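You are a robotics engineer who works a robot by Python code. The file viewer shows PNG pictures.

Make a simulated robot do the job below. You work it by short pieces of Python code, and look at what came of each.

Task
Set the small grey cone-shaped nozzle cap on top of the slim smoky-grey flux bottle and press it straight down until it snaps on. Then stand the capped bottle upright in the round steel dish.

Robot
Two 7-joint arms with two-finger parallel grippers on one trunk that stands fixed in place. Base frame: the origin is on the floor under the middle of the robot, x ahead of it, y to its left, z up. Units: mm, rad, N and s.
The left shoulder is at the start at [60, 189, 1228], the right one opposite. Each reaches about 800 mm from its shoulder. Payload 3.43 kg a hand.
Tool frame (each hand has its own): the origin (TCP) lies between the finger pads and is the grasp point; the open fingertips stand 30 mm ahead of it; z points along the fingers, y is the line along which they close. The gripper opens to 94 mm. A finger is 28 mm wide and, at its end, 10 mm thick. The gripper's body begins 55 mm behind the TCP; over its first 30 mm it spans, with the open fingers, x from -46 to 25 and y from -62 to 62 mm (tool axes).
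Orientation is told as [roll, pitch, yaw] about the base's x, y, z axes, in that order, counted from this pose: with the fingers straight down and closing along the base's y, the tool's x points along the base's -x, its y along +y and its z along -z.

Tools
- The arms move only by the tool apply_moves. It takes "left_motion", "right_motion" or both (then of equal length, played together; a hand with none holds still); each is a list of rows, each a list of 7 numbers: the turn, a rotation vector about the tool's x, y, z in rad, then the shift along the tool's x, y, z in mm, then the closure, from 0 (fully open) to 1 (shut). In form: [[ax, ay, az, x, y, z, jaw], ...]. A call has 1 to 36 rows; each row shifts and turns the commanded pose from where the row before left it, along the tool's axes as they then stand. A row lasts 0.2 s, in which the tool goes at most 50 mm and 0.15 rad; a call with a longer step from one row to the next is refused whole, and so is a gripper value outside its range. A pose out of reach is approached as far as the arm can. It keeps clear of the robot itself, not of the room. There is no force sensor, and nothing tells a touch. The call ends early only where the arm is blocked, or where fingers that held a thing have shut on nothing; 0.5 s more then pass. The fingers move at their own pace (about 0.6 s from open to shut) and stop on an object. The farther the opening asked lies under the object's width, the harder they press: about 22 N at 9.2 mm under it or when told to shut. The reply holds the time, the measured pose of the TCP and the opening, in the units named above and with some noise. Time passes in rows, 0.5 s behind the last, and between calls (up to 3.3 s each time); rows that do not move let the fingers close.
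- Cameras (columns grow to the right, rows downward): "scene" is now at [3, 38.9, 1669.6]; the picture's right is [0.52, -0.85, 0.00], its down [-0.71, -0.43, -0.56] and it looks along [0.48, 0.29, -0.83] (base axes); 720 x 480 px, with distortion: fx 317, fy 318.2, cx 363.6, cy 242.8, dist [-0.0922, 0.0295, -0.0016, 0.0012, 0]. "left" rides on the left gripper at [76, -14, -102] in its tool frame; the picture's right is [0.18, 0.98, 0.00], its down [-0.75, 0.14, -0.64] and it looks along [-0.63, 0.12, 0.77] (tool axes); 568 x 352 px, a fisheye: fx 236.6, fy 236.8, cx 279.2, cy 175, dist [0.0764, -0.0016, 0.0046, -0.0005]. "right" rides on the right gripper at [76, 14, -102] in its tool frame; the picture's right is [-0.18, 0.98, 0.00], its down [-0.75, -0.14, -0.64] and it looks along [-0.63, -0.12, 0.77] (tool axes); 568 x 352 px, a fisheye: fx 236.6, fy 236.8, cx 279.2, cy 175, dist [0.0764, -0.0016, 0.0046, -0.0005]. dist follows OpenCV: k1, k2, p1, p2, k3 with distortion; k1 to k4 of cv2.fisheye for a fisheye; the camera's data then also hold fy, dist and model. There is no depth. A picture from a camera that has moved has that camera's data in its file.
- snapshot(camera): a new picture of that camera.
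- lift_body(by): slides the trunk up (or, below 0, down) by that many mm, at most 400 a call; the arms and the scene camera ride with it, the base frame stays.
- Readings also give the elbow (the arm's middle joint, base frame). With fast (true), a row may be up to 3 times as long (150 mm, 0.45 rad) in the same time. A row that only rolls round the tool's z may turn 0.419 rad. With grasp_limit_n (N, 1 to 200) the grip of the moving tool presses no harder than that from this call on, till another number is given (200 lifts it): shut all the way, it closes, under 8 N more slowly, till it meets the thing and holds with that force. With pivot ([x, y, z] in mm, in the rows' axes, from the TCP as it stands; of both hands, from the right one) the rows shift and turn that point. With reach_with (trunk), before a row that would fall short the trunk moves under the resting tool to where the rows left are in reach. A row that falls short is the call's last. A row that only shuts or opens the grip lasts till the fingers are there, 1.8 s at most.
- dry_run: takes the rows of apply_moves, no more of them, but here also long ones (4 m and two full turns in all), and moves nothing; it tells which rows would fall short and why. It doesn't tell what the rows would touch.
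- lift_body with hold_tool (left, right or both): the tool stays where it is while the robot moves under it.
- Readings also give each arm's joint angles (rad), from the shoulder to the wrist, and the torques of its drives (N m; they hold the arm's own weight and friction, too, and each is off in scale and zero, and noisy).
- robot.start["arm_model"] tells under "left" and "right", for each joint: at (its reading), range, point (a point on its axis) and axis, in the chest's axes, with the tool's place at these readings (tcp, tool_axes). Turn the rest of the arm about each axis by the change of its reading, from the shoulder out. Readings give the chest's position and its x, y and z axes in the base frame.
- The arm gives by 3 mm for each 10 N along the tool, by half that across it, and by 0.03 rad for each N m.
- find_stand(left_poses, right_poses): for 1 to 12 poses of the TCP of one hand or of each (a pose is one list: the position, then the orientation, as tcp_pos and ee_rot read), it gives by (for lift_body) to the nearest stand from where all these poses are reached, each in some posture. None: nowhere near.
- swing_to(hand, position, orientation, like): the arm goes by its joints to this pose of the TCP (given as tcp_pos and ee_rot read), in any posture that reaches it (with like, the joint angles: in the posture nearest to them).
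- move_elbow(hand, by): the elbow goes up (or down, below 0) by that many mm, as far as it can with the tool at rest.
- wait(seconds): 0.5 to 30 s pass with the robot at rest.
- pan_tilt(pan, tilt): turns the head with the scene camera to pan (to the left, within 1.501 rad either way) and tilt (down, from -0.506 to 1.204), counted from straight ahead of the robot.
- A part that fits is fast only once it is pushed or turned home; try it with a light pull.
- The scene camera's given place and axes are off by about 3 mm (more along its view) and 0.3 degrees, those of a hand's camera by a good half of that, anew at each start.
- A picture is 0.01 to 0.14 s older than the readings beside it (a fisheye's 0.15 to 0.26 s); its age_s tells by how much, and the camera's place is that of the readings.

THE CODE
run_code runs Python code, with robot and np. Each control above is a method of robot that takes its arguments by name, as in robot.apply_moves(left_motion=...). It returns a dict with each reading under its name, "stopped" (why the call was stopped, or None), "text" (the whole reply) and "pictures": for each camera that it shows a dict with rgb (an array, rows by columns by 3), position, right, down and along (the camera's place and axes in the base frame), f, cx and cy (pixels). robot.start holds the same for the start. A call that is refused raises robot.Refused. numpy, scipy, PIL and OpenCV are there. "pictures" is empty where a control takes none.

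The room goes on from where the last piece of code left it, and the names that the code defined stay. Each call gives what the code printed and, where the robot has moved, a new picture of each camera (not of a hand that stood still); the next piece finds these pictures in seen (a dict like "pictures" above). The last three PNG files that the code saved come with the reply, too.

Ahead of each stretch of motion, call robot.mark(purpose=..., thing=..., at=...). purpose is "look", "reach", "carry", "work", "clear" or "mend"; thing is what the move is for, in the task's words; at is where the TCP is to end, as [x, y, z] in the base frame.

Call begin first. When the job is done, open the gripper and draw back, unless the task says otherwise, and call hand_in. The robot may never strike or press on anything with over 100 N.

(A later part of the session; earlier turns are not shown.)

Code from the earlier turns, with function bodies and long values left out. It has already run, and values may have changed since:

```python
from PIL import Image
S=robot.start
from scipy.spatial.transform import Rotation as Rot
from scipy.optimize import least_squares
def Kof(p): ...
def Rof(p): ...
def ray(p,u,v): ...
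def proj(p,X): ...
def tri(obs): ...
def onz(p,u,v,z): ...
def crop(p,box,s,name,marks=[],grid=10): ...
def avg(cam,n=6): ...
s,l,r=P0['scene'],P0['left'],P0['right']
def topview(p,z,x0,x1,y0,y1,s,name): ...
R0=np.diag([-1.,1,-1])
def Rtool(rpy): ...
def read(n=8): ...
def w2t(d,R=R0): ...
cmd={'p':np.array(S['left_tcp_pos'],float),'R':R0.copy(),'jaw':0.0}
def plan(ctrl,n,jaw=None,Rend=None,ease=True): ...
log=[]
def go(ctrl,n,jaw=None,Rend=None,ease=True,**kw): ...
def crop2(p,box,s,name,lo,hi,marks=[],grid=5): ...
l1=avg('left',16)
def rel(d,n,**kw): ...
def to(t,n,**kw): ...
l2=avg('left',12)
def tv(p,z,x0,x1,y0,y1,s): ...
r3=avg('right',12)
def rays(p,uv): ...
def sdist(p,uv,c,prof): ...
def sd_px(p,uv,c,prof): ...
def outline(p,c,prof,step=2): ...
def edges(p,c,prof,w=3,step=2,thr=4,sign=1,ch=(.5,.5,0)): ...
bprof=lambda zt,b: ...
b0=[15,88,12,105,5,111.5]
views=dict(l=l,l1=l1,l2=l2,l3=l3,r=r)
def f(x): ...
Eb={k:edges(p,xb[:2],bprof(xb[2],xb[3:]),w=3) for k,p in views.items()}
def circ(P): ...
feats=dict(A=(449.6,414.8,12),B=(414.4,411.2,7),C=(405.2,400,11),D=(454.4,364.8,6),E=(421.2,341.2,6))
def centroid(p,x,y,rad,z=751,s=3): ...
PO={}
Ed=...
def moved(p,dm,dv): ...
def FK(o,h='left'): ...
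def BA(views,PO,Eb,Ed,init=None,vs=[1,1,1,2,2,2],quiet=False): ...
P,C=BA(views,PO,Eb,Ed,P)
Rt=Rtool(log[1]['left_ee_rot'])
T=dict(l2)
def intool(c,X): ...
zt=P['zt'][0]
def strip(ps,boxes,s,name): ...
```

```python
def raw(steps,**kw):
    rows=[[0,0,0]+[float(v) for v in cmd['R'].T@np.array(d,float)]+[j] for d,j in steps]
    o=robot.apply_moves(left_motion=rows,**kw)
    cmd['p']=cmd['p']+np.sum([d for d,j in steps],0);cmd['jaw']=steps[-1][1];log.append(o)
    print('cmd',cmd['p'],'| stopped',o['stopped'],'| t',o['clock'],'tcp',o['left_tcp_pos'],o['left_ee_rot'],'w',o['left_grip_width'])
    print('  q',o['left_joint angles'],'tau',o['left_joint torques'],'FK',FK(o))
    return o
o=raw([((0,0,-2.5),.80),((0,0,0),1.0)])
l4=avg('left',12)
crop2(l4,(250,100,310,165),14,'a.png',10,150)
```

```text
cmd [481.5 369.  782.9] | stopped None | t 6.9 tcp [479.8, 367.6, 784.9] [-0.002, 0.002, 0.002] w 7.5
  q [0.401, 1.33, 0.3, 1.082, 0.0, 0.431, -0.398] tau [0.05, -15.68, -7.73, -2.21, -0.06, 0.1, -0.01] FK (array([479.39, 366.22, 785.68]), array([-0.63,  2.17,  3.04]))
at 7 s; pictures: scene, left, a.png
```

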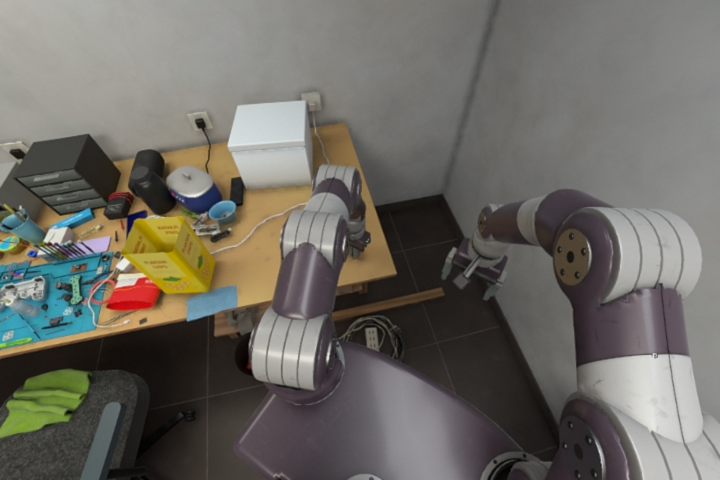

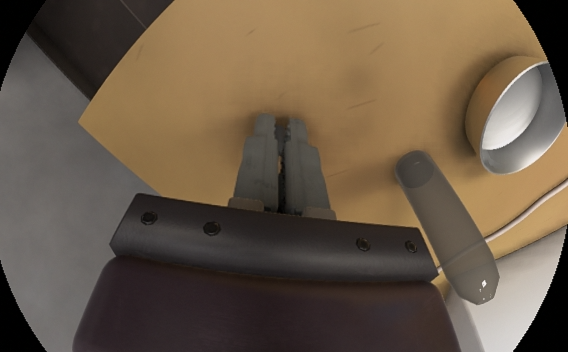

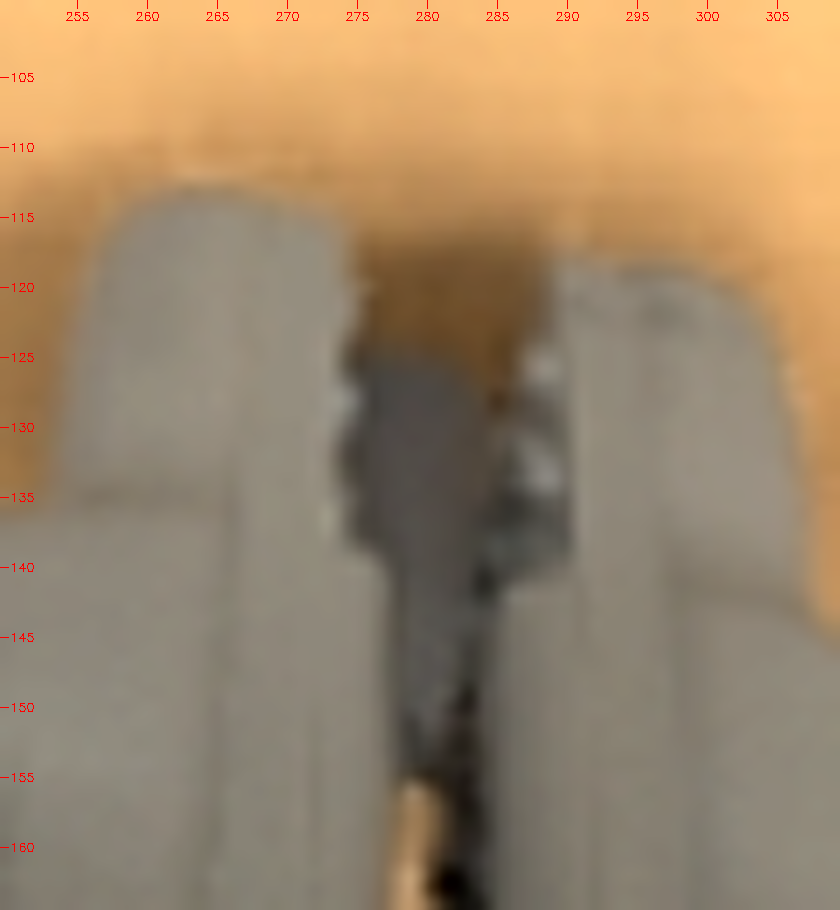

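```python
grasp=dict(cmd=cmd['p'].copy(),o=o)
robot.mark(purpose='carry',thing='small grey cone-shaped nozzle cap',at=[486,476,896])
o=go([(481.5,369,900),(486.5,450,945),(486.5,476.5,928)],11)
l5=avg('left',12); r5=avg('right',12)
crop2(l5,(235,50,325,165),9,'a.png',10,190,grid=10)
crop(r5,(490,55,568,135),12,'b.png')
```

```text
cmd [486.5 476.5 928. ] | stopped None | t 9.4 tcp [485.2, 476.0, 926.9] [-0.005, 0.004, 0.005] w 0.0
  q [0.593, 1.094, 0.195, 1.114, 0.0, 0.74, -0.59] tau [0.11, -17.97, -10.01, -3.93, -0.12, -0.06, 0.03] chest [2.8, 2.0, 1228.2]
at 9 s; pictures: scene, left, a.png, b.png
```

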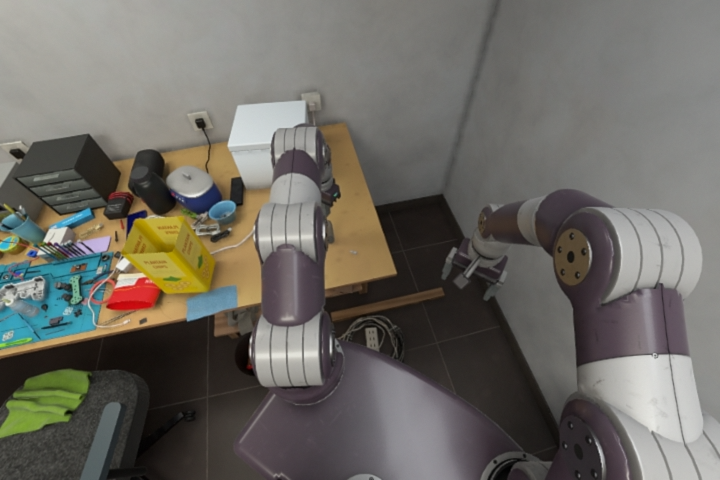

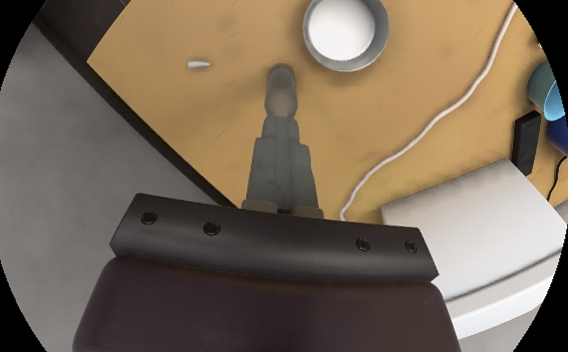

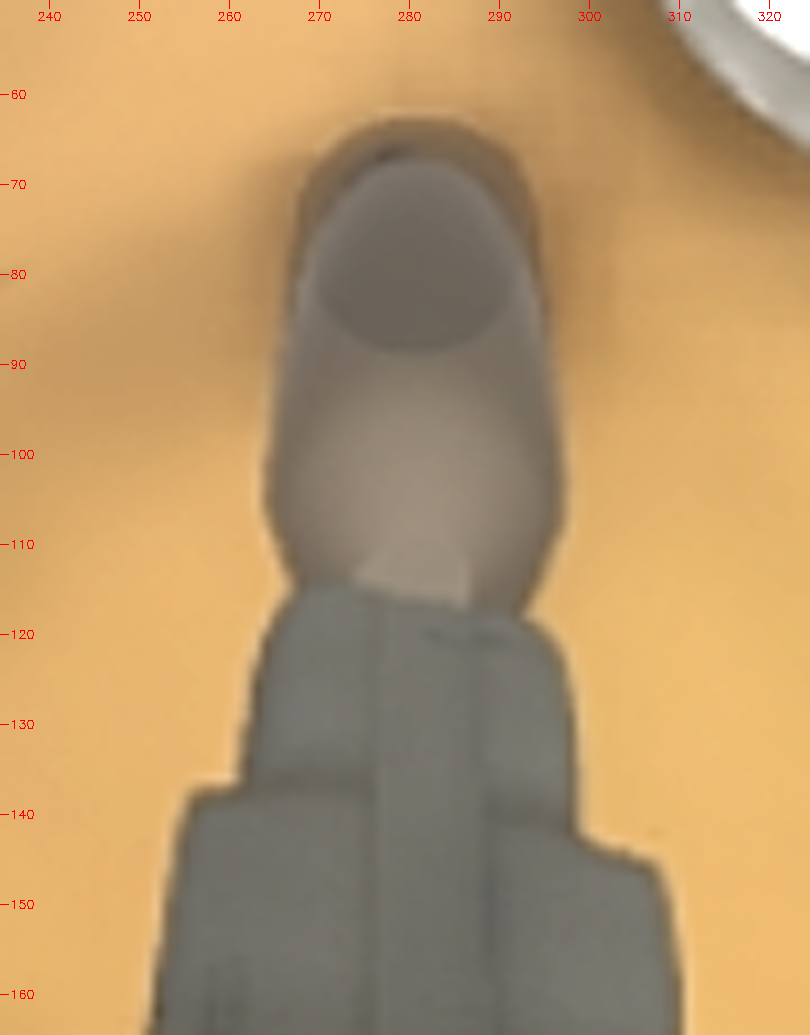

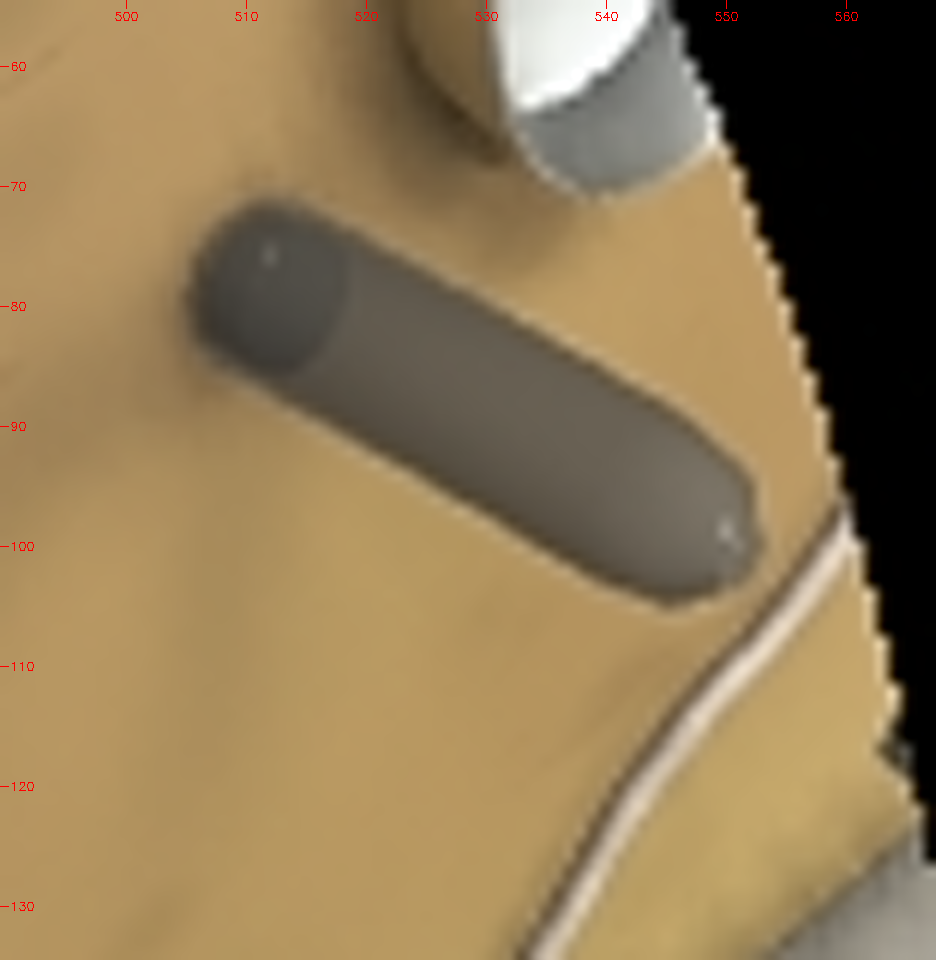

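```python
s5=avg('scene',12)
crop(l5,(178,48,222,82),22,'a.png',grid=5)
crop(r5,(455,60,495,95),22,'b.png',grid=5)
crop2(l,(335,120,440,235),9,'c.png',20,150,grid=10)
print(log[-1]['text'])
```

```text
clock: 9.4
left_tcp_pos: [485.2, 476.0, 926.9]
left_ee_rot: [-0.005, 0.004, 0.005]
left_grip_width: 0.0
left_joint angles: [0.593, 1.094, 0.195, 1.114, 0.0, 0.74, -0.59]
left_joint torques: [0.11, -17.97, -10.01, -3.93, -0.12, -0.06, 0.03]
left_elbow: [311.8, 359.4, 1310.5]
right_tcp_pos: [413.2, 10.6, 1037.5]
right_ee_rot: [0.0, 0.003, 0.001]
right_grip_width: 94.0
right_joint angles: [-0.513, 0.403, 0.552, 1.536, 0.0, 0.653, 0.511]
right_joint torques: [0.96, -12.11, -8.93, -1.89, 0.09, 0.08, 0.14]
right_elbow: [242.9, -85.8, 1436.5]
left joints allow a turn about the tool's z of: [2.269, -3.491]
trunk travel left (down, up): [-800.0, 190.0]
chest position: [2.8, 2.0, 1228.2]
chest axes: [[1.0, 0.0, -0.002], [0.0, 1.0, -0.0016], [0.002, 0.0016, 1.0]]
head pan, tilt: [0.545, 0.97]
at 9 s; pictures: a.png, b.png, c.png
```

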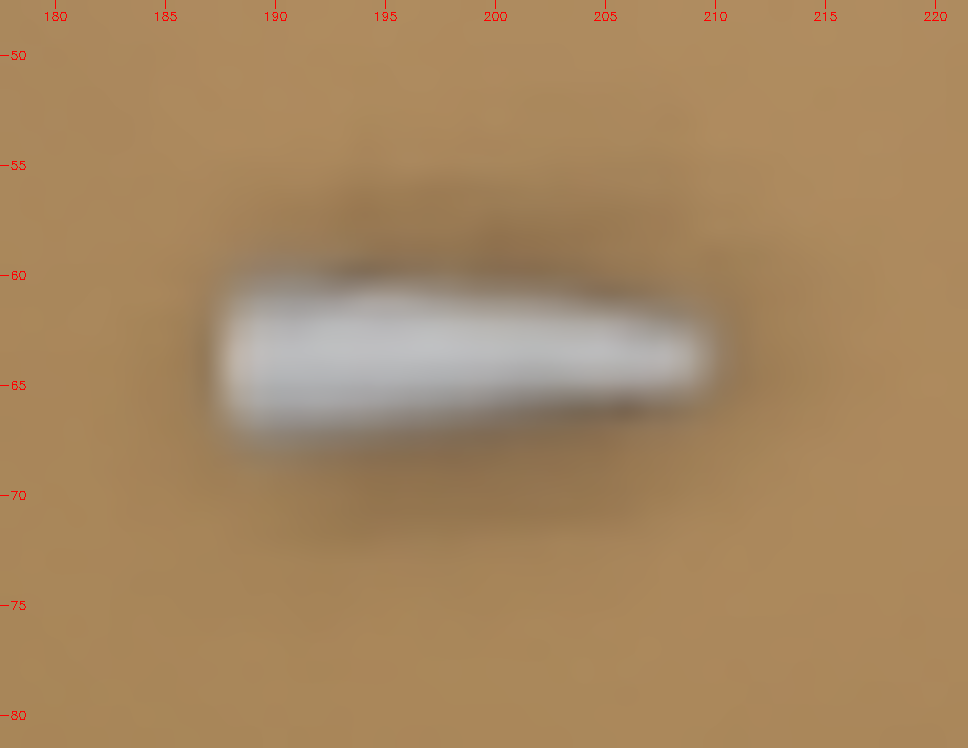

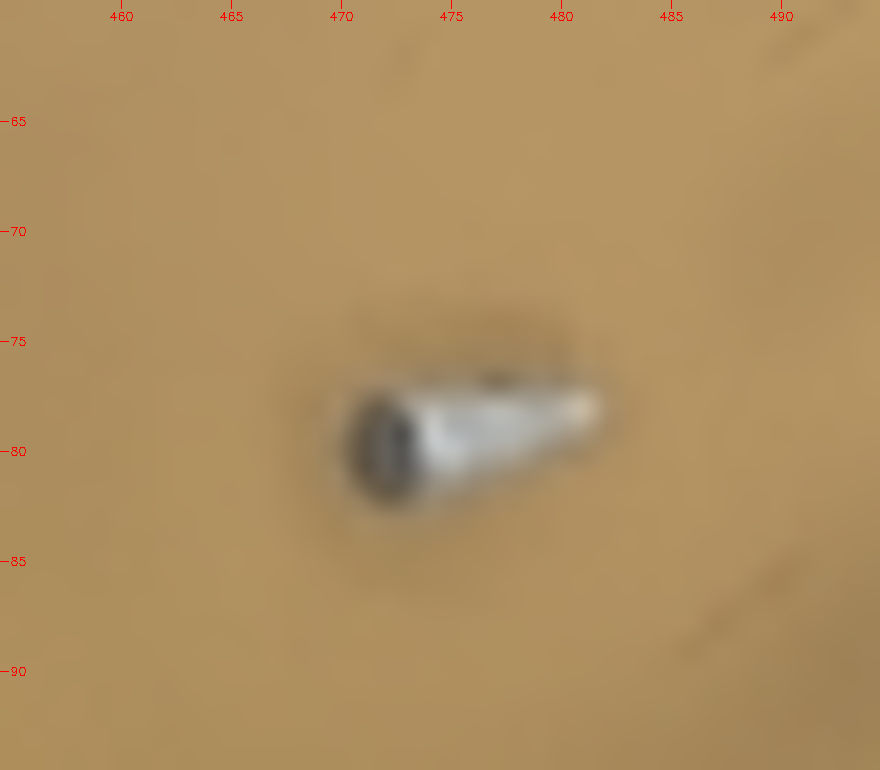

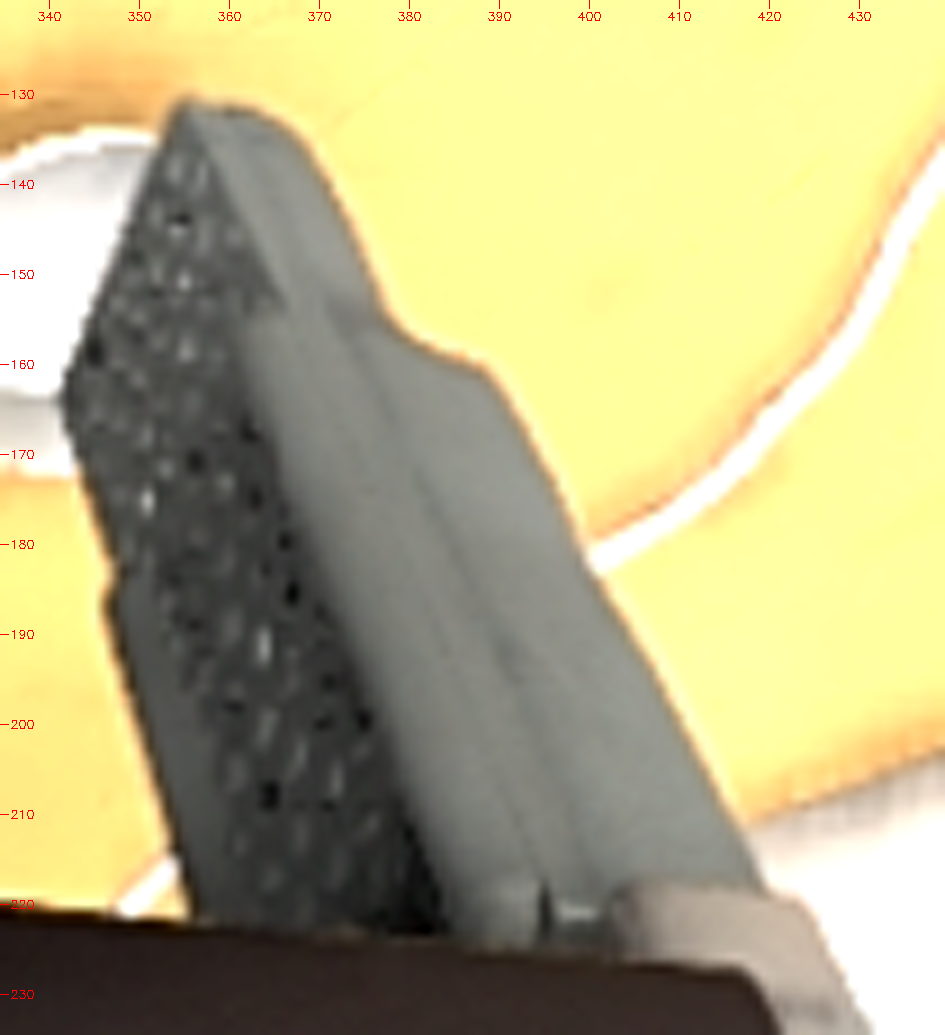

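```python
views['l5']=l5
Eb['l5']=edges(l5,P['bot']-[1.5,0],bprof(750.2,P['b']),w=4,step=1); Eb['l5']=Eb['l5'][Eb['l5'][:,1]<112]
c5=moved(l5,P['ml']*[1,1,1,1e-3,1e-3,1e-3],np.zeros(6))
for nm,(x,y,rad) in feats.items():
    cx,cy=centroid(c5,*P[nm],rad); uv=proj(c5,(cx,cy,751)); print(nm,cx,cy,P[nm],uv)
    if uv[1]>8: PO[('l5',nm)]=(uv,.5)
crop(l5,(295,0,400,85),10,'a.png',marks=outline(c5,P['dish'][:2],[(776,45.6),(776.1,45.6)],4)[0])
Image.fromarray(np.clip(128+tv(c5,751,390,600,280,460,3)*2500,0,255).astype(np.uint8)).save('b.png')
```

```text
A 452.32425449679073 418.5646499276824 [452.16 415.03] [233.36  35.03]
B 412.3219835631163 410.8635705259528 [417.03 411.47] [230.8   -2.12]
C 413.38220568695095 401.16133182045746 [407.83 400.52] [221.76  -2.14]
D 457.7490387796084 368.1741434804235 [456.9  364.91] [189.78  35.01]
E 417.5035969255184 341.2377866376076 [423.7  341.55] [168.74  -2.07]
at 9 s; pictures: a.png, b.png
```

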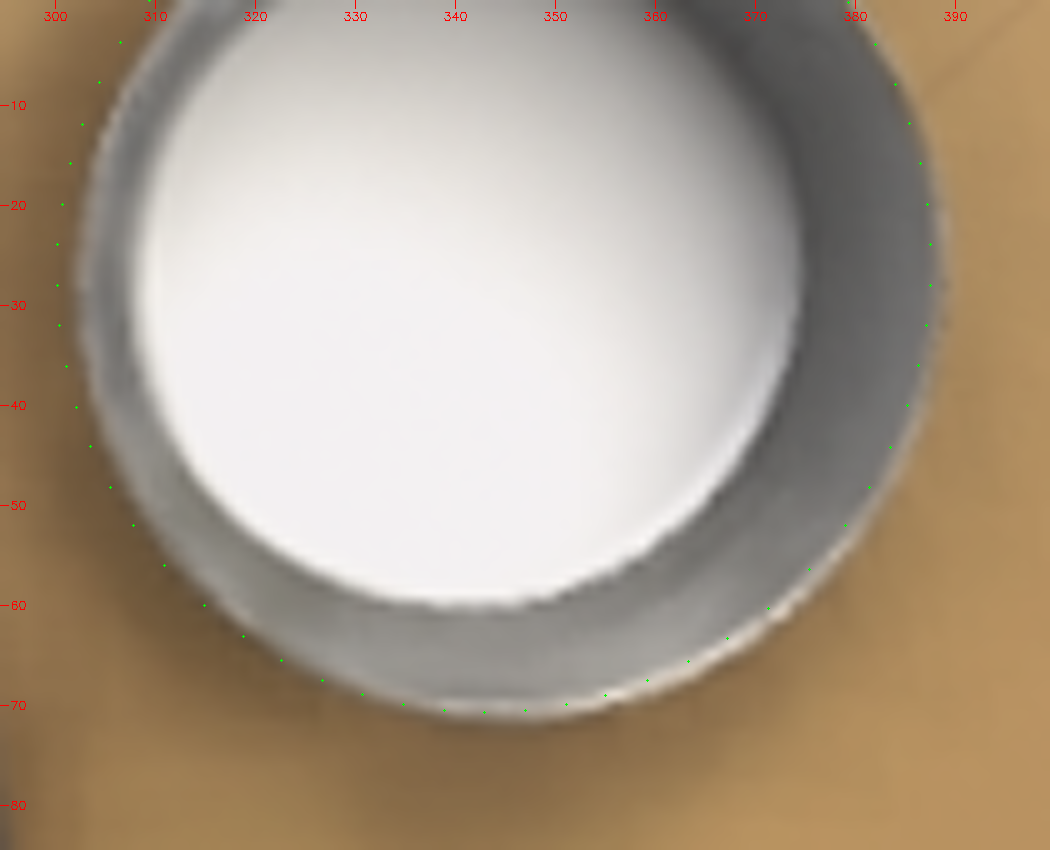

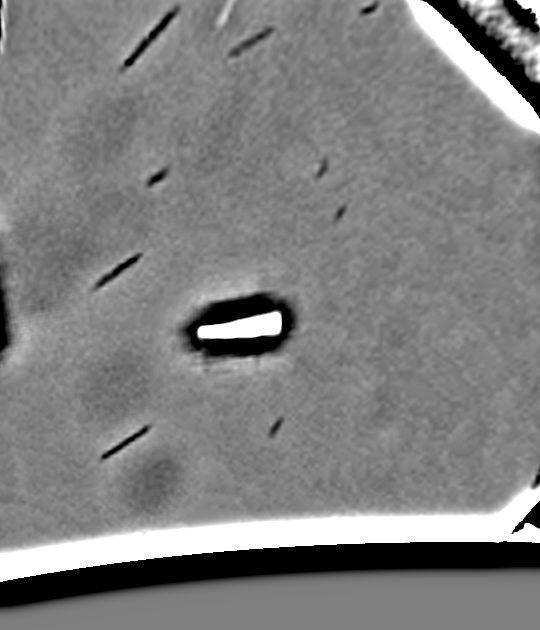

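```python
Ed['l5']=np.array([(302,28),(305.5,10),(308,49.5),(322,64.7),(345,71.7),(370,63),(384,46.5),(389.2,26),(385,8)])
PO[('l5','bt')]=(np.array([280.3,114.3]),.7)
P,C=BA(views,PO,Eb,Ed,P)
zt=P['zt'][0]
for c,a,b in [(C['l5'],(187.5,63.8),(209.8,63.7)),(C['r'],(471.8,80),(481.2,78.3))]:
    A,B=onz(c,*a,zt+5),onz(c,*b,zt+2.3);d=B-A;print(A,B,np.linalg.norm(d),np.degrees(np.arctan2(d[1],d[0])))
```

```text
zt [749.18] +- [1.71]
cap [483.06 367.63  25.27] +- [1.23 1.27 0.45]
bot [489.25 476.56] +- [1.26 1.54]
b [ 14.97  86.56  12.12 103.14   5.34 111.75] +- [0.09 0.91 0.17 0.67 0.3  0.61]
bbz [7.2] +- [0.56]
dish [418.97 531.17  45.29  27.97] +- [1.2  1.76 0.28 0.59]
ml [ 0.19  0.48 -0.18 -1.09 -7.79 -0.6 ] +- [1.05 1.16 1.1  1.59 1.93 1.81]
mr [-0.19 -0.63  0.1  -0.37 -0.21  1.05] +- [1.06 1.2  1.1  1.81 1.82 1.9 ]
ms [-0.04  0.84  0.5   1.97 -0.35  0.58] +- [2.67 2.71 2.9  3.15 2.88 3.66]
vl [-0.76  0.42 -0.56  0.94  1.74 -0.05] +- [0.98 0.79 0.95 1.91 2.13 1.83]
vl1 [ 0.6   0.74 -0.45 -2.01 -2.77  0.22] +- [0.54 0.58 0.62 2.08 2.21 1.46]
vl2 [-0.23 -0.16 -0.34 -2.3  -1.86  0.56] +- [0.53 0.57 0.67 2.09 1.89 1.42]
vl3 [ 0.59  0.77  2.36  1.71 -0.93 -0.97] +- [0.54 0.57 0.74 1.96 1.72 1.49]
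vr [-0.13 -0.43  0.07 -0.21 -0.24  1.2 ] +- [0.92 1.01 0.94 1.84 1.87 1.95]
vs [-0.    0.09  0.06  0.43 -0.07  0.12] +- [0.99 0.99 1.   1.94 1.91 1.97]
vl5 [-0.07 -2.39 -0.1  -0.04  0.21 -0.48] +- [0.61 0.82 0.79 1.74 1.85 1.87]
rms 0.7059580992935387
[491.3  365.41 754.18] [488.94 392.09 751.48] 26.922390489464046 95.04293931975073
[491.08 367.58 754.18] [489.23 393.56 751.48] 26.178672819166227 94.07184423901052
at 9 s; pictures: none, as the robot has not moved
```

```python
o=log[-1]
Rr=Rtool(o['right_ee_rot']); pr=np.array(o['right_tcp_pos'])
pts=[pr+Rr@np.array(v) for v in [(76,14,-102),(86,14,-102),(96,14,-102),(106,14,-102),(76,14,-122),(0,0,0),(13.5,47,30),(13.5,-47,30),(-13.5,47,30),(-13.5,-47,30)]]
crop2(s5,(435,225,515,305),13,'a.png',10,190,marks=proj(C['s'],pts),grid=10)
d=Rr.T@(pts[0]-s5['position']);print(d,np.linalg.norm(d))
crop2(r3,(480,20,568,140),9,'b.png',0,220,grid=10)
```

```text
[-334.67  -15.51  528.87] 626.0556351207882
at 9 s; pictures: a.png, b.png
```

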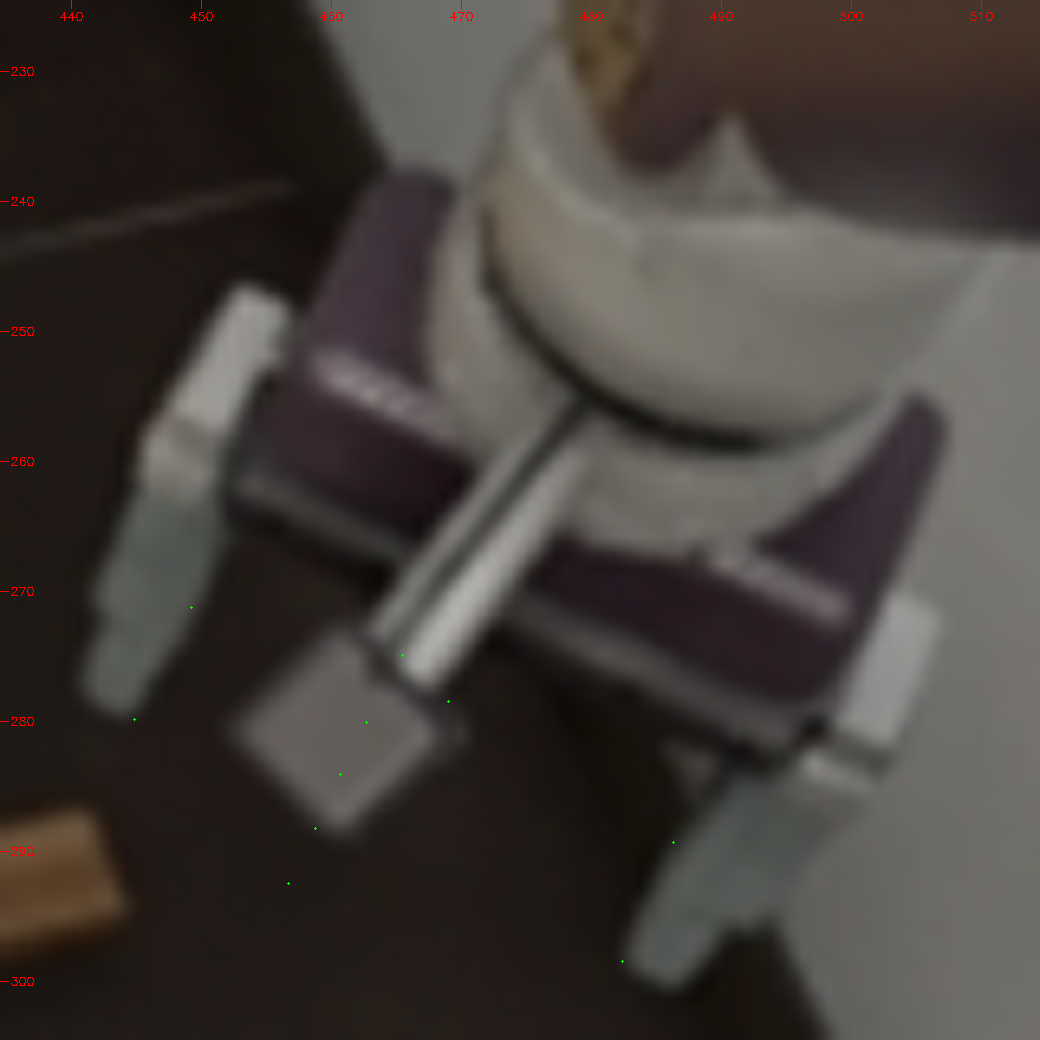

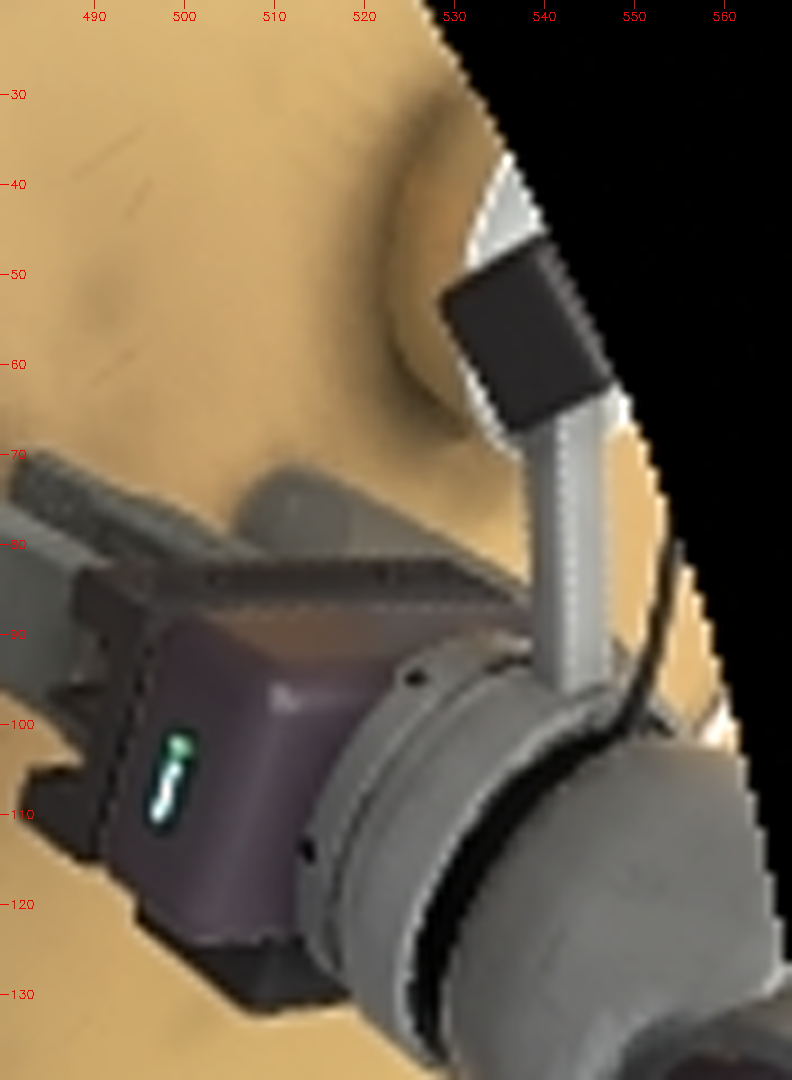

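```python
o=log[2];Rl=Rtool(o['left_ee_rot']);pl=np.array(o['left_tcp_pos'])+[1,0,2]
for uv in [(528,52.5),(539,45.5),(547,62),(536,67.7)]:
    oo,d=ray(C['r'],*uv);oo=Rl.T@(oo-pl);d=Rl.T@d;print(oo+d*(-26-oo[1])/d[1])
def Rz(a): return Rot.from_euler('z',a,degrees=True).as_matrix()
def Rlevel(az,up):  # camera under the hand, fingers along azimuth az, raised by up degrees
    return Rz(az)@Rot.from_euler('y',-(90+up),degrees=True).as_matrix()@R0
def dry(poses):
    p=cmd['p'];R=cmd['R'];rows=[]
    for q,Q in poses:
        rows.append([float(v) for v in list(Rot.from_matrix(R.T@Q).as_rotvec())+list(R.T@(np.array(q)-p))+[.7]]);p=np.array(q,float);R=Q
    print(robot.dry_run(left_motion=rows)['text'])
m=S['arm_model']['left']
def FKq(q,all=False):
    q=np.array(q)-m['at']; pts=[np.array(v,float) for v in m['point']]+[np.array(m['tcp'],float)];R=np.array(m['tool_axes']).T
    for i in range(6,-1,-1):
        Q=Rot.from_rotvec(np.array(m['axis'][i])*q[i]).as_matrix(); R=Q@R
        for j in range(i+1,8): pts[j]=Q@(pts[j]-m['point'][i])+m['point'][i]
    pts=np.array(pts)+[2.8,2,1228.2]
    return (pts if all else pts[-1]),R
def IK(p,R,q0):
    f=lambda q:np.r_[FKq(q)[0]-p,300*Rot.from_matrix(FKq(q)[1].T@R).as_rotvec(),.3*(q-q0)]
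    x=least_squares(f,q0,bounds=np.array(m['range']).T);return x.x,np.linalg.norm(x.fun[:6])
Rg=Rz(94.5)@R0
for az in (34,50,65,80,94.5):
    RL=Rlevel(az,5); p=np.array([489,476,861])-RL@np.array([16,0,26])
    print(az,p,IK(p,RL,np.array([.6,1.5,.5,1,0,-1.3,0])))
    dry([((490,382,830),Rg),((490,382,781),Rg),((490,382,850),Rg),(p+[0,0,30],RL),(p,RL)])
```

```text
[ 80.98 -26.   -98.88]
[  94.78  -26.   -113.9 ]
[  79.1   -26.   -132.15]
[  66.43  -26.   -117.91]
34 [466.37 460.74 874.67] (array([ 0.59,  1.47,  0.68,  1.08,  0.01, -1.74,  0.  ]), np.float64(0.0002108087756780521))
left hand would fall short: row 4, 5 (row 4: joint 3, 7 at its end (1 is at the shoulder); short by 46.0 mm and 0.89 rad; another posture of the arm reaches the last pose; with reach_with the robot looks for a place from which the rows are in reach)
50 [471.45 455.09 874.67] (array([ 0.37,  1.49,  0.64,  1.05,  0.5 , -1.69,  0.02]), np.float64(0.0003632537176060129))
left hand would fall short: row 4, 5 (row 4: joint 3, 6 at its end (1 is at the shoulder); short by 25.0 mm and 0.471 rad; another posture of the arm reaches the last pose; with reach_with the robot looks for a place from which the rows are in reach)
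65 [477.46 451.26 874.67] (array([ 0.23,  1.56,  0.53,  0.97,  0.9 , -1.6 , -0.07]), np.float64(0.0005345578259143226))
left hand would fall short: row 4, 5 (row 4: joint 3, 4, 6 at its end (1 is at the shoulder); short by 25.0 mm and 0.524 rad; another posture of the arm reaches the last pose; with reach_with the robot looks for a place from which the rows are in reach)
80 [484.26 449.12 874.67] (array([ 0.15,  1.69,  0.36,  0.81,  1.24, -1.57, -0.27]), np.float64(0.0008047300395288863))
left hand would fall short: row 4, 5 (row 4: joint 6 at its end (1 is at the shoulder); short by 34.0 mm and 0.663 rad; another posture of the arm reaches the last pose; with reach_with the robot looks for a place from which the rows are in reach)
94.5 [491.14 448.79 874.67] (array([ 0.12,  1.98,  0.06,  0.53,  1.49, -1.62, -0.58]), np.float64(0.0024271637553980323))
left hand would fall short: row 4, 5 (row 4: joint 6 at its end (1 is at the shoulder); short by 38.0 mm and 0.733 rad; another posture of the arm reaches the last pose; with reach_with the robot looks for a place from which the rows are in reach)
at 9 s; pictures: scene
```

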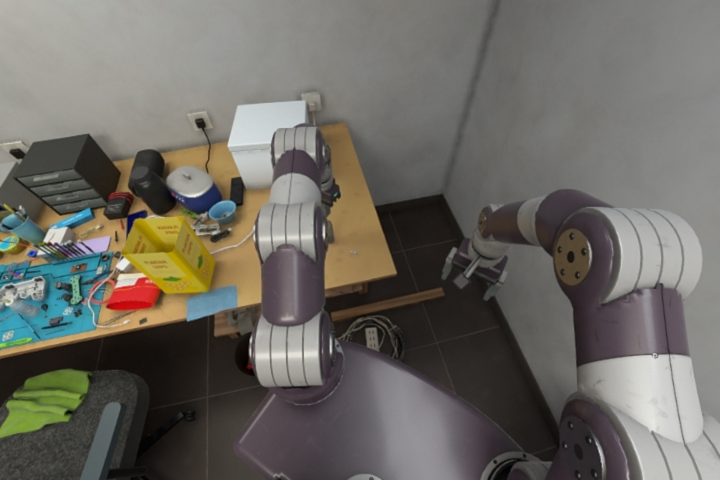

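```python
qg,_=IK(np.array([490,382,830]),Rg,np.array(log[2]['left_joint angles'])+[0,0,0,0,0,0,1.6]);print(qg)
az=34;RL=Rlevel(az,6); pL=np.array([489,476,861])-RL@np.array([16,0,26])
pH=pL+[0,0,30]-RL[:,2]*0
qL,_=IK(pH,RL,np.array([.6,1.5,.5,1,0,-1.3,0]));print(qL)
def pathposes(n,p0,p3,az0,az1,up,c1,c2):
    out=[]
    for i in range(1,n+1):
        t=i/n;u=t*t*(3-2*t)
        p=(1-u)**3*p0+3*u*(1-u)**2*c1+3*u*u*(1-u)*c2+u**3*p3
        a=np.degrees(np.arctan2(p[1]-189.6,p[0]-61.5))
        a0=np.degrees(np.arctan2(p0[1]-189.6,p0[0]-61.5)); a3=np.degrees(np.arctan2(p3[1]-189.6,p3[0]-61.5))
        R=Rz(a+(az1-a3)*u**3)@Rot.from_euler('y',-(90+up)*u,degrees=True).as_matrix()@Rz((az0-a0)*(1-u))@R0
        out.append((p,R))
    return out
pp=pathposes(22,np.array([490,382,781.]),pH,94.5,az,6,np.array([490,382,930.]),np.array([455,420,950.]))
q=qg
for p,R in pp:
    q,e=IK(p,R,q);print(p,q,round(e,2),'cap',p+R@[16,0,26],'cam',p+R@[97,-14,-114])
dry([((490,382,830),Rg),((490,382,781),Rg)]+pp+[(pL,RL)])
```

```text
[0.42 1.23 0.28 1.13 0.   0.5  1.23]
[ 0.59  1.36  0.72  1.17  0.01 -1.78  0.  ]
[490.   382.   783.67] [0.42 1.39 0.26 1.02 0.   0.47 1.22] 0.0 cap [491.37 366.15 757.62] cam [509.81 285.78 897.46]
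[489.94 382.06 791.2 ] [0.42 1.34 0.28 1.06 0.   0.42 1.2 ] 0.0 cap [491.68 366.5  764.99] cam [504.74 284.07 904.25]
[489.74 382.29 802.68] [0.42 1.27 0.32 1.13 0.   0.34 1.16] 0.0 cap [492.05 367.21 776.24] cam [496.66 281.61 914.11]
[489.26 382.84 817.06] [0.42 1.19 0.36 1.21 0.   0.24 1.12] 0.0 cap [492.35 368.44 790.32] cam [485.89 278.81 925.54]
[488.37 383.89 833.23] [0.43 1.1  0.41 1.3  0.   0.12 1.06] 0.0 cap [492.47 370.37 806.16] cam [472.89 276.12 936.9 ]
[486.99 385.58 850.09] [ 0.43  1.01  0.46  1.38 -0.03 -0.02  1.03] 0.0 cap [492.3  373.17 822.71] cam [458.24 274.   946.65]
[485.1  388.04 866.67] [ 0.44  0.94  0.51  1.46 -0.   -0.16  0.94] 0.0 cap [491.81 376.98 839.02] cam [442.69 272.88 953.5 ]
[482.72 391.34 882.1 ] [ 0.45  0.87  0.55  1.53 -0.   -0.31  0.86] 0.0 cap [491.01 381.88 854.28] cam [427.07 273.13 956.47]
[479.95 395.48 895.7 ] [ 0.46  0.82  0.61  1.58 -0.   -0.48  0.78] 0.0 cap [489.95 387.87 867.87] cam [412.24 275.08 955.03]
[476.95 400.42 906.98] [ 0.47  0.79  0.66  1.62 -0.   -0.64  0.7 ] 0.0 cap [488.76 394.9  879.37] cam [399.01 278.96 949.09]
[473.9  406.08 915.65] [ 0.48  0.78  0.71  1.64  0.   -0.81  0.61] 0.0 cap [487.54 402.84 888.53] cam [388.01 284.92 938.99]
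[471.   412.29 921.62] [ 0.5   0.79  0.75  1.63  0.   -0.98  0.53] 0.0 cap [486.43 411.48 895.29] cam [379.67 292.94 925.39]
[468.45 418.89 924.97] [ 0.51  0.82  0.8   1.6   0.   -1.14  0.45] 0.0 cap [485.55 420.58 899.74] cam [374.13 302.89 909.22]
[466.41 425.66 925.95] [ 0.53  0.87  0.83  1.55  0.   -1.28  0.37] 0.0 cap [485.   429.85 902.1 ] cam [371.31 314.44 891.49]
[464.97 432.39 924.91] [ 0.54  0.93  0.85  1.49  0.   -1.4   0.29] 0.0 cap [484.83 438.97 902.67] cam [370.88 327.13 873.26]
[464.18 438.84 922.32] [ 0.55  1.    0.86  1.42  0.   -1.51  0.22] 0.0 cap [485.04 447.62 901.84] cam [372.36 340.33 855.48]
[463.98 444.8  918.71] [ 0.56  1.08  0.86  1.34  0.   -1.59  0.16] 0.0 cap [485.6  455.54 900.02] cam [375.18 353.37 838.99]
[464.25 450.07 914.63] [ 0.57  1.15  0.85  1.26  0.   -1.65  0.11] 0.0 cap [486.41 462.44 897.66] cam [378.71 365.49 824.47]
[464.82 454.45 910.65] [ 0.58  1.22  0.84  1.19  0.01 -1.7   0.06] 0.0 cap [487.32 468.13 895.2 ] cam [382.34 375.97 812.47]
[465.47 457.77 907.29] [ 0.58  1.27  0.83  1.14  0.01 -1.73  0.03] 0.0 cap [488.17 472.39 893.04] cam [385.48 384.15 803.45]
[465.98 459.87 905.01] [ 0.59  1.31  0.81  1.1   0.01 -1.75  0.01] 0.0 cap [488.77 475.07 891.54] cam [387.64 389.42 797.78]
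[466.18 460.61 904.19] [ 0.59  1.32  0.81  1.09  0.01 -1.75  0.  ] 0.0 cap [489. 476. 891.] cam [388.42 391.27 795.81]
every row is in reach
at 9 s; pictures: scene
```

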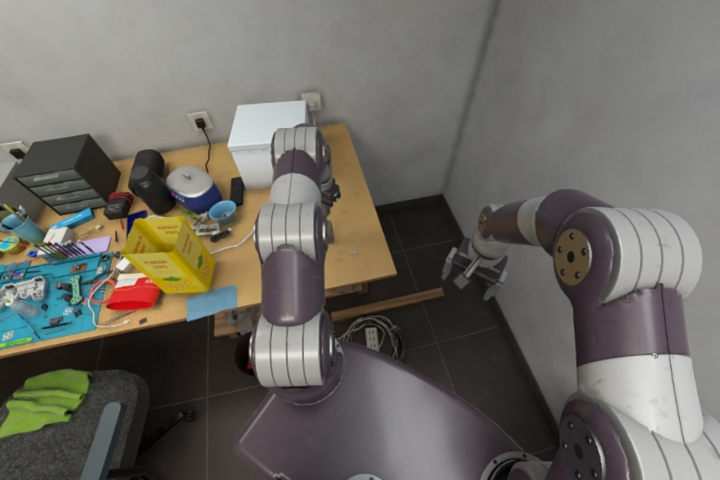

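```python
robot.mark(purpose='mend',thing='small grey cone-shaped nozzle cap',at=[489,382,779])
o=go([(488,400,940),(488.5,382.5,900),(488.5,382.5,803)],17,jaw=0.74,Rend=Rg)
l6=avg('left',12); r6=avg('right',12)
crop2(l6,(240,80,325,160),12,'a.png',10,220,grid=10)
crop(r6,(445,50,535,120),11,'b.png')
```

```text
cmd [488.5 382.5 803. ] | stopped None | t 13.2 tcp [485.7, 380.8, 805.1] [0.003, 0.004, 1.644] w 24.3
  q [0.422, 1.285, 0.309, 1.068, 0.003, 0.482, 1.218] tau [0.66, -16.53, -8.87, -3.01, -0.01, -0.06, -0.05] chest [2.9, 1.6, 1228.2]
at 13 s; pictures: scene, left, a.png, b.png
```

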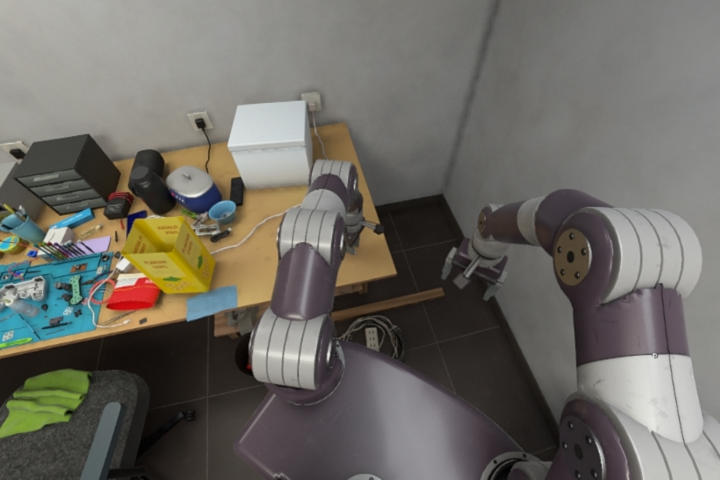

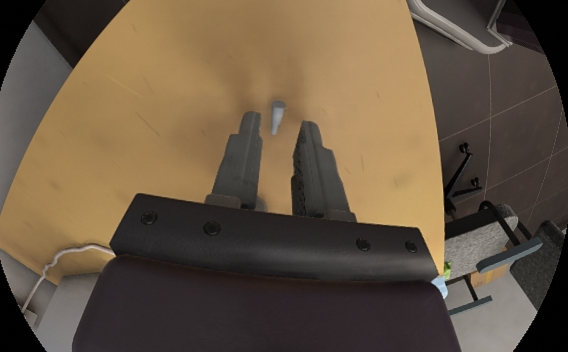

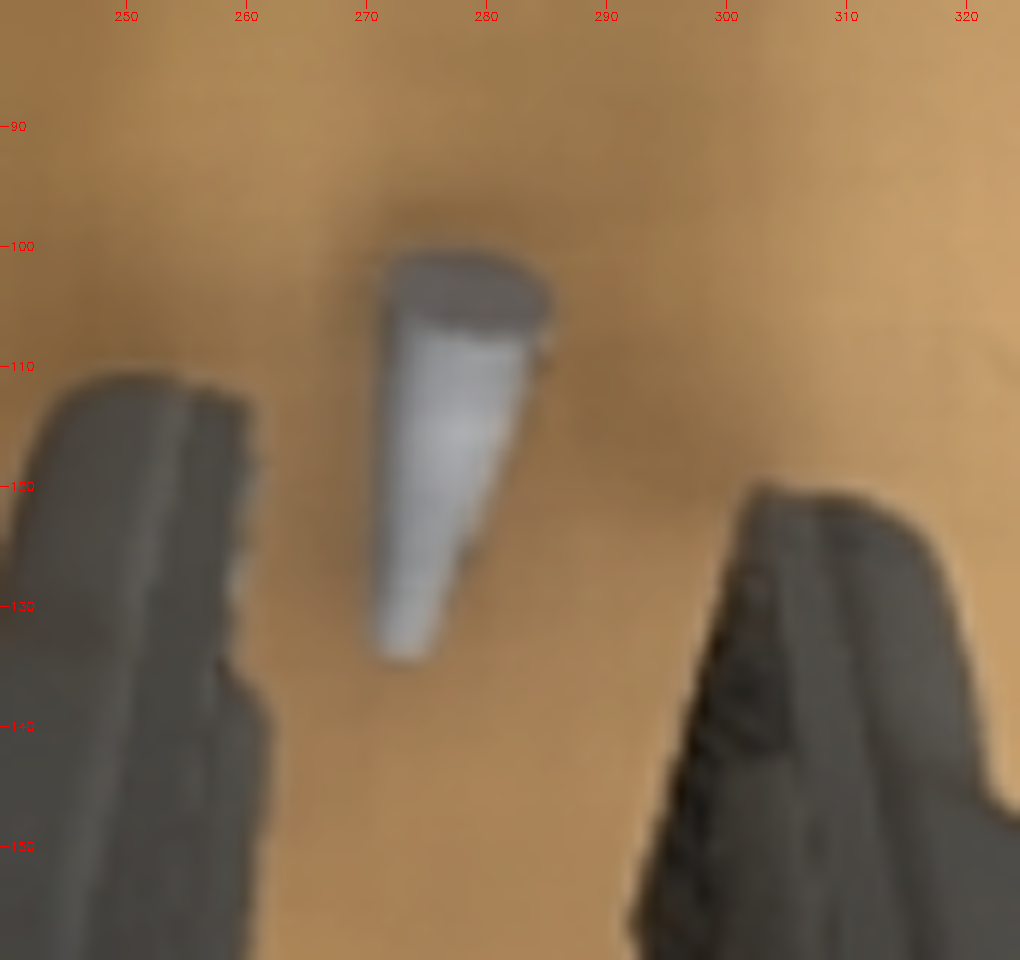

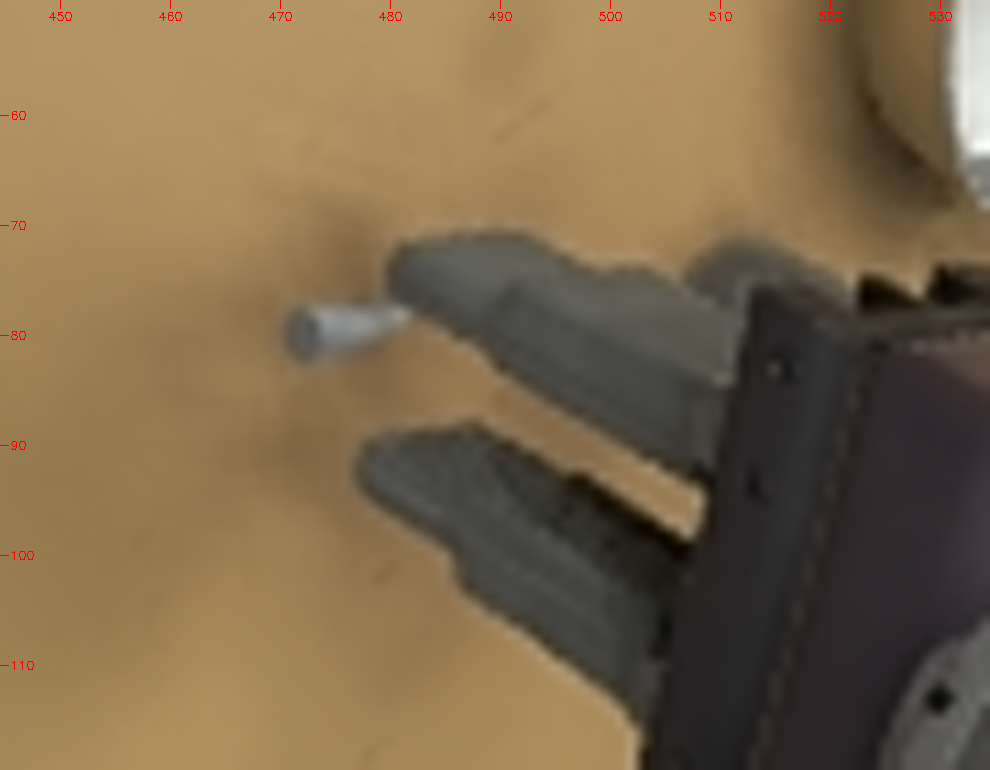

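```python
def toolof(p):  # nominal tool pose from a left camera pose
    R=Rof(p)@Rof(T).T; return np.array(p['position'])-R@T['position'],R
def moved(p,dm,dv):
    q=dict(p); Rc=Rof(p); R=Rot.from_rotvec(Rc@dm[3:]+dv[3:]).as_matrix()
    q['position']=np.array(p['position'])+Rc@dm[:3]+dv[:3]+np.cross(dv[3:],-128*np.array(p['along']))
    for a in('right','down','along'): q[a]=R@np.array(p[a])
    return q
sc6=np.array([1,1,1,1e-3,1e-3,1e-3])
for c in 'lrs':
    Rc=Rof(views[c]);P['m'+c]=np.r_[Rc.T@P['m'+c][:3],Rc.T@P['m'+c][3:]]
views['l6']=l6; C['l6']=moved(l6,P['ml']*sc6,np.zeros(6))
feats.update(F2=(541,404.7,6),F3=(509.3,417.7,12),F4=(587.3,407,16),F5=(586,373.7,11),F6=(544,349.7,6),F7=(529.3,343.7,5))
for k in('l5','l6','r'):
    for nm,(x,y,rad) in feats.items():
        if k!='l6' and nm[0]!='F': continue
        x,y=P[nm] if nm in P else (x,y)
        cx,cy=centroid(C[k],x,y,rad,z=749.2); uv=proj(C[k],(cx,cy,749.2)); print(k,nm,round(cx,1),round(cy,1),(round(x,1),round(y,1)),uv)
Image.fromarray(np.clip(128+tv(C['l6'],749.2,390,620,260,460,4)*2500,0,255).astype(np.uint8)).save('b.png')
```

```text
l5 F2 541.4 405.2 (541, 404.7) [218.27 104.31]
l5 F3 510.8 417.7 (509.3, 417.7) [229.65  83.21]
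l5 F4 587.8 407.9 (587.3, 407) [218.65 134.93]
l5 F5 587.1 373.4 (586, 373.7) [194.79 131.18]
l5 F6 544.3 349.8 (544, 349.7) [177.53 101.09]
l5 F7 529.7 343.9 (529.3, 343.7) [172.94  90.31]
l6 A 462.3 421.1 (np.float64(452.5), np.float64(415.9)) [296.56 164.06]
l6 B 416.2 416.6 (np.float64(417.2), np.float64(412.3)) [347.9  170.89]
l6 C 407.4 405.6 (np.float64(407.9), np.float64(401.3)) [362.13 163.48]
l6 D 457.9 369.0 (np.float64(457.3), np.float64(365.6)) [323.52 110.36]
l6 E 423.9 345.8 (np.float64(423.9), np.float64(342.1)) [377.82  95.3 ]
l6 F2 541.7 409.3 (541, 404.7) [203.2  132.17]
l6 F3 520.3 413.6 (509.3, 417.7) [229.04 142.09]
l6 F4 588.4 411.8 (587.3, 407) [147.78 124.21]
l6 F5 586.8 378.3 (586, 373.7) [147.92  85.04]
l6 F6 544.1 353.7 (544, 349.7) [207.29  61.15]
l6 F7 530.0 347.4 (529.3, 343.7) [229.58  56.05]
r F2 541.8 404.9 (541, 404.7) [479.15 101.84]
r F3 509.8 419.0 (509.3, 417.7) [487.66  87.26]
r F4 586.4 409.4 (587.3, 407) [475.73 120.47]
r F5 586.7 374.2 (586, 373.7) [463.1  121.86]
r F6 544.0 350.5 (544, 349.7) [458.43 104.34]
r F7 529.0 344.1 (529.3, 343.7) [457.3   97.67]
at 13 s; pictures: b.png
```

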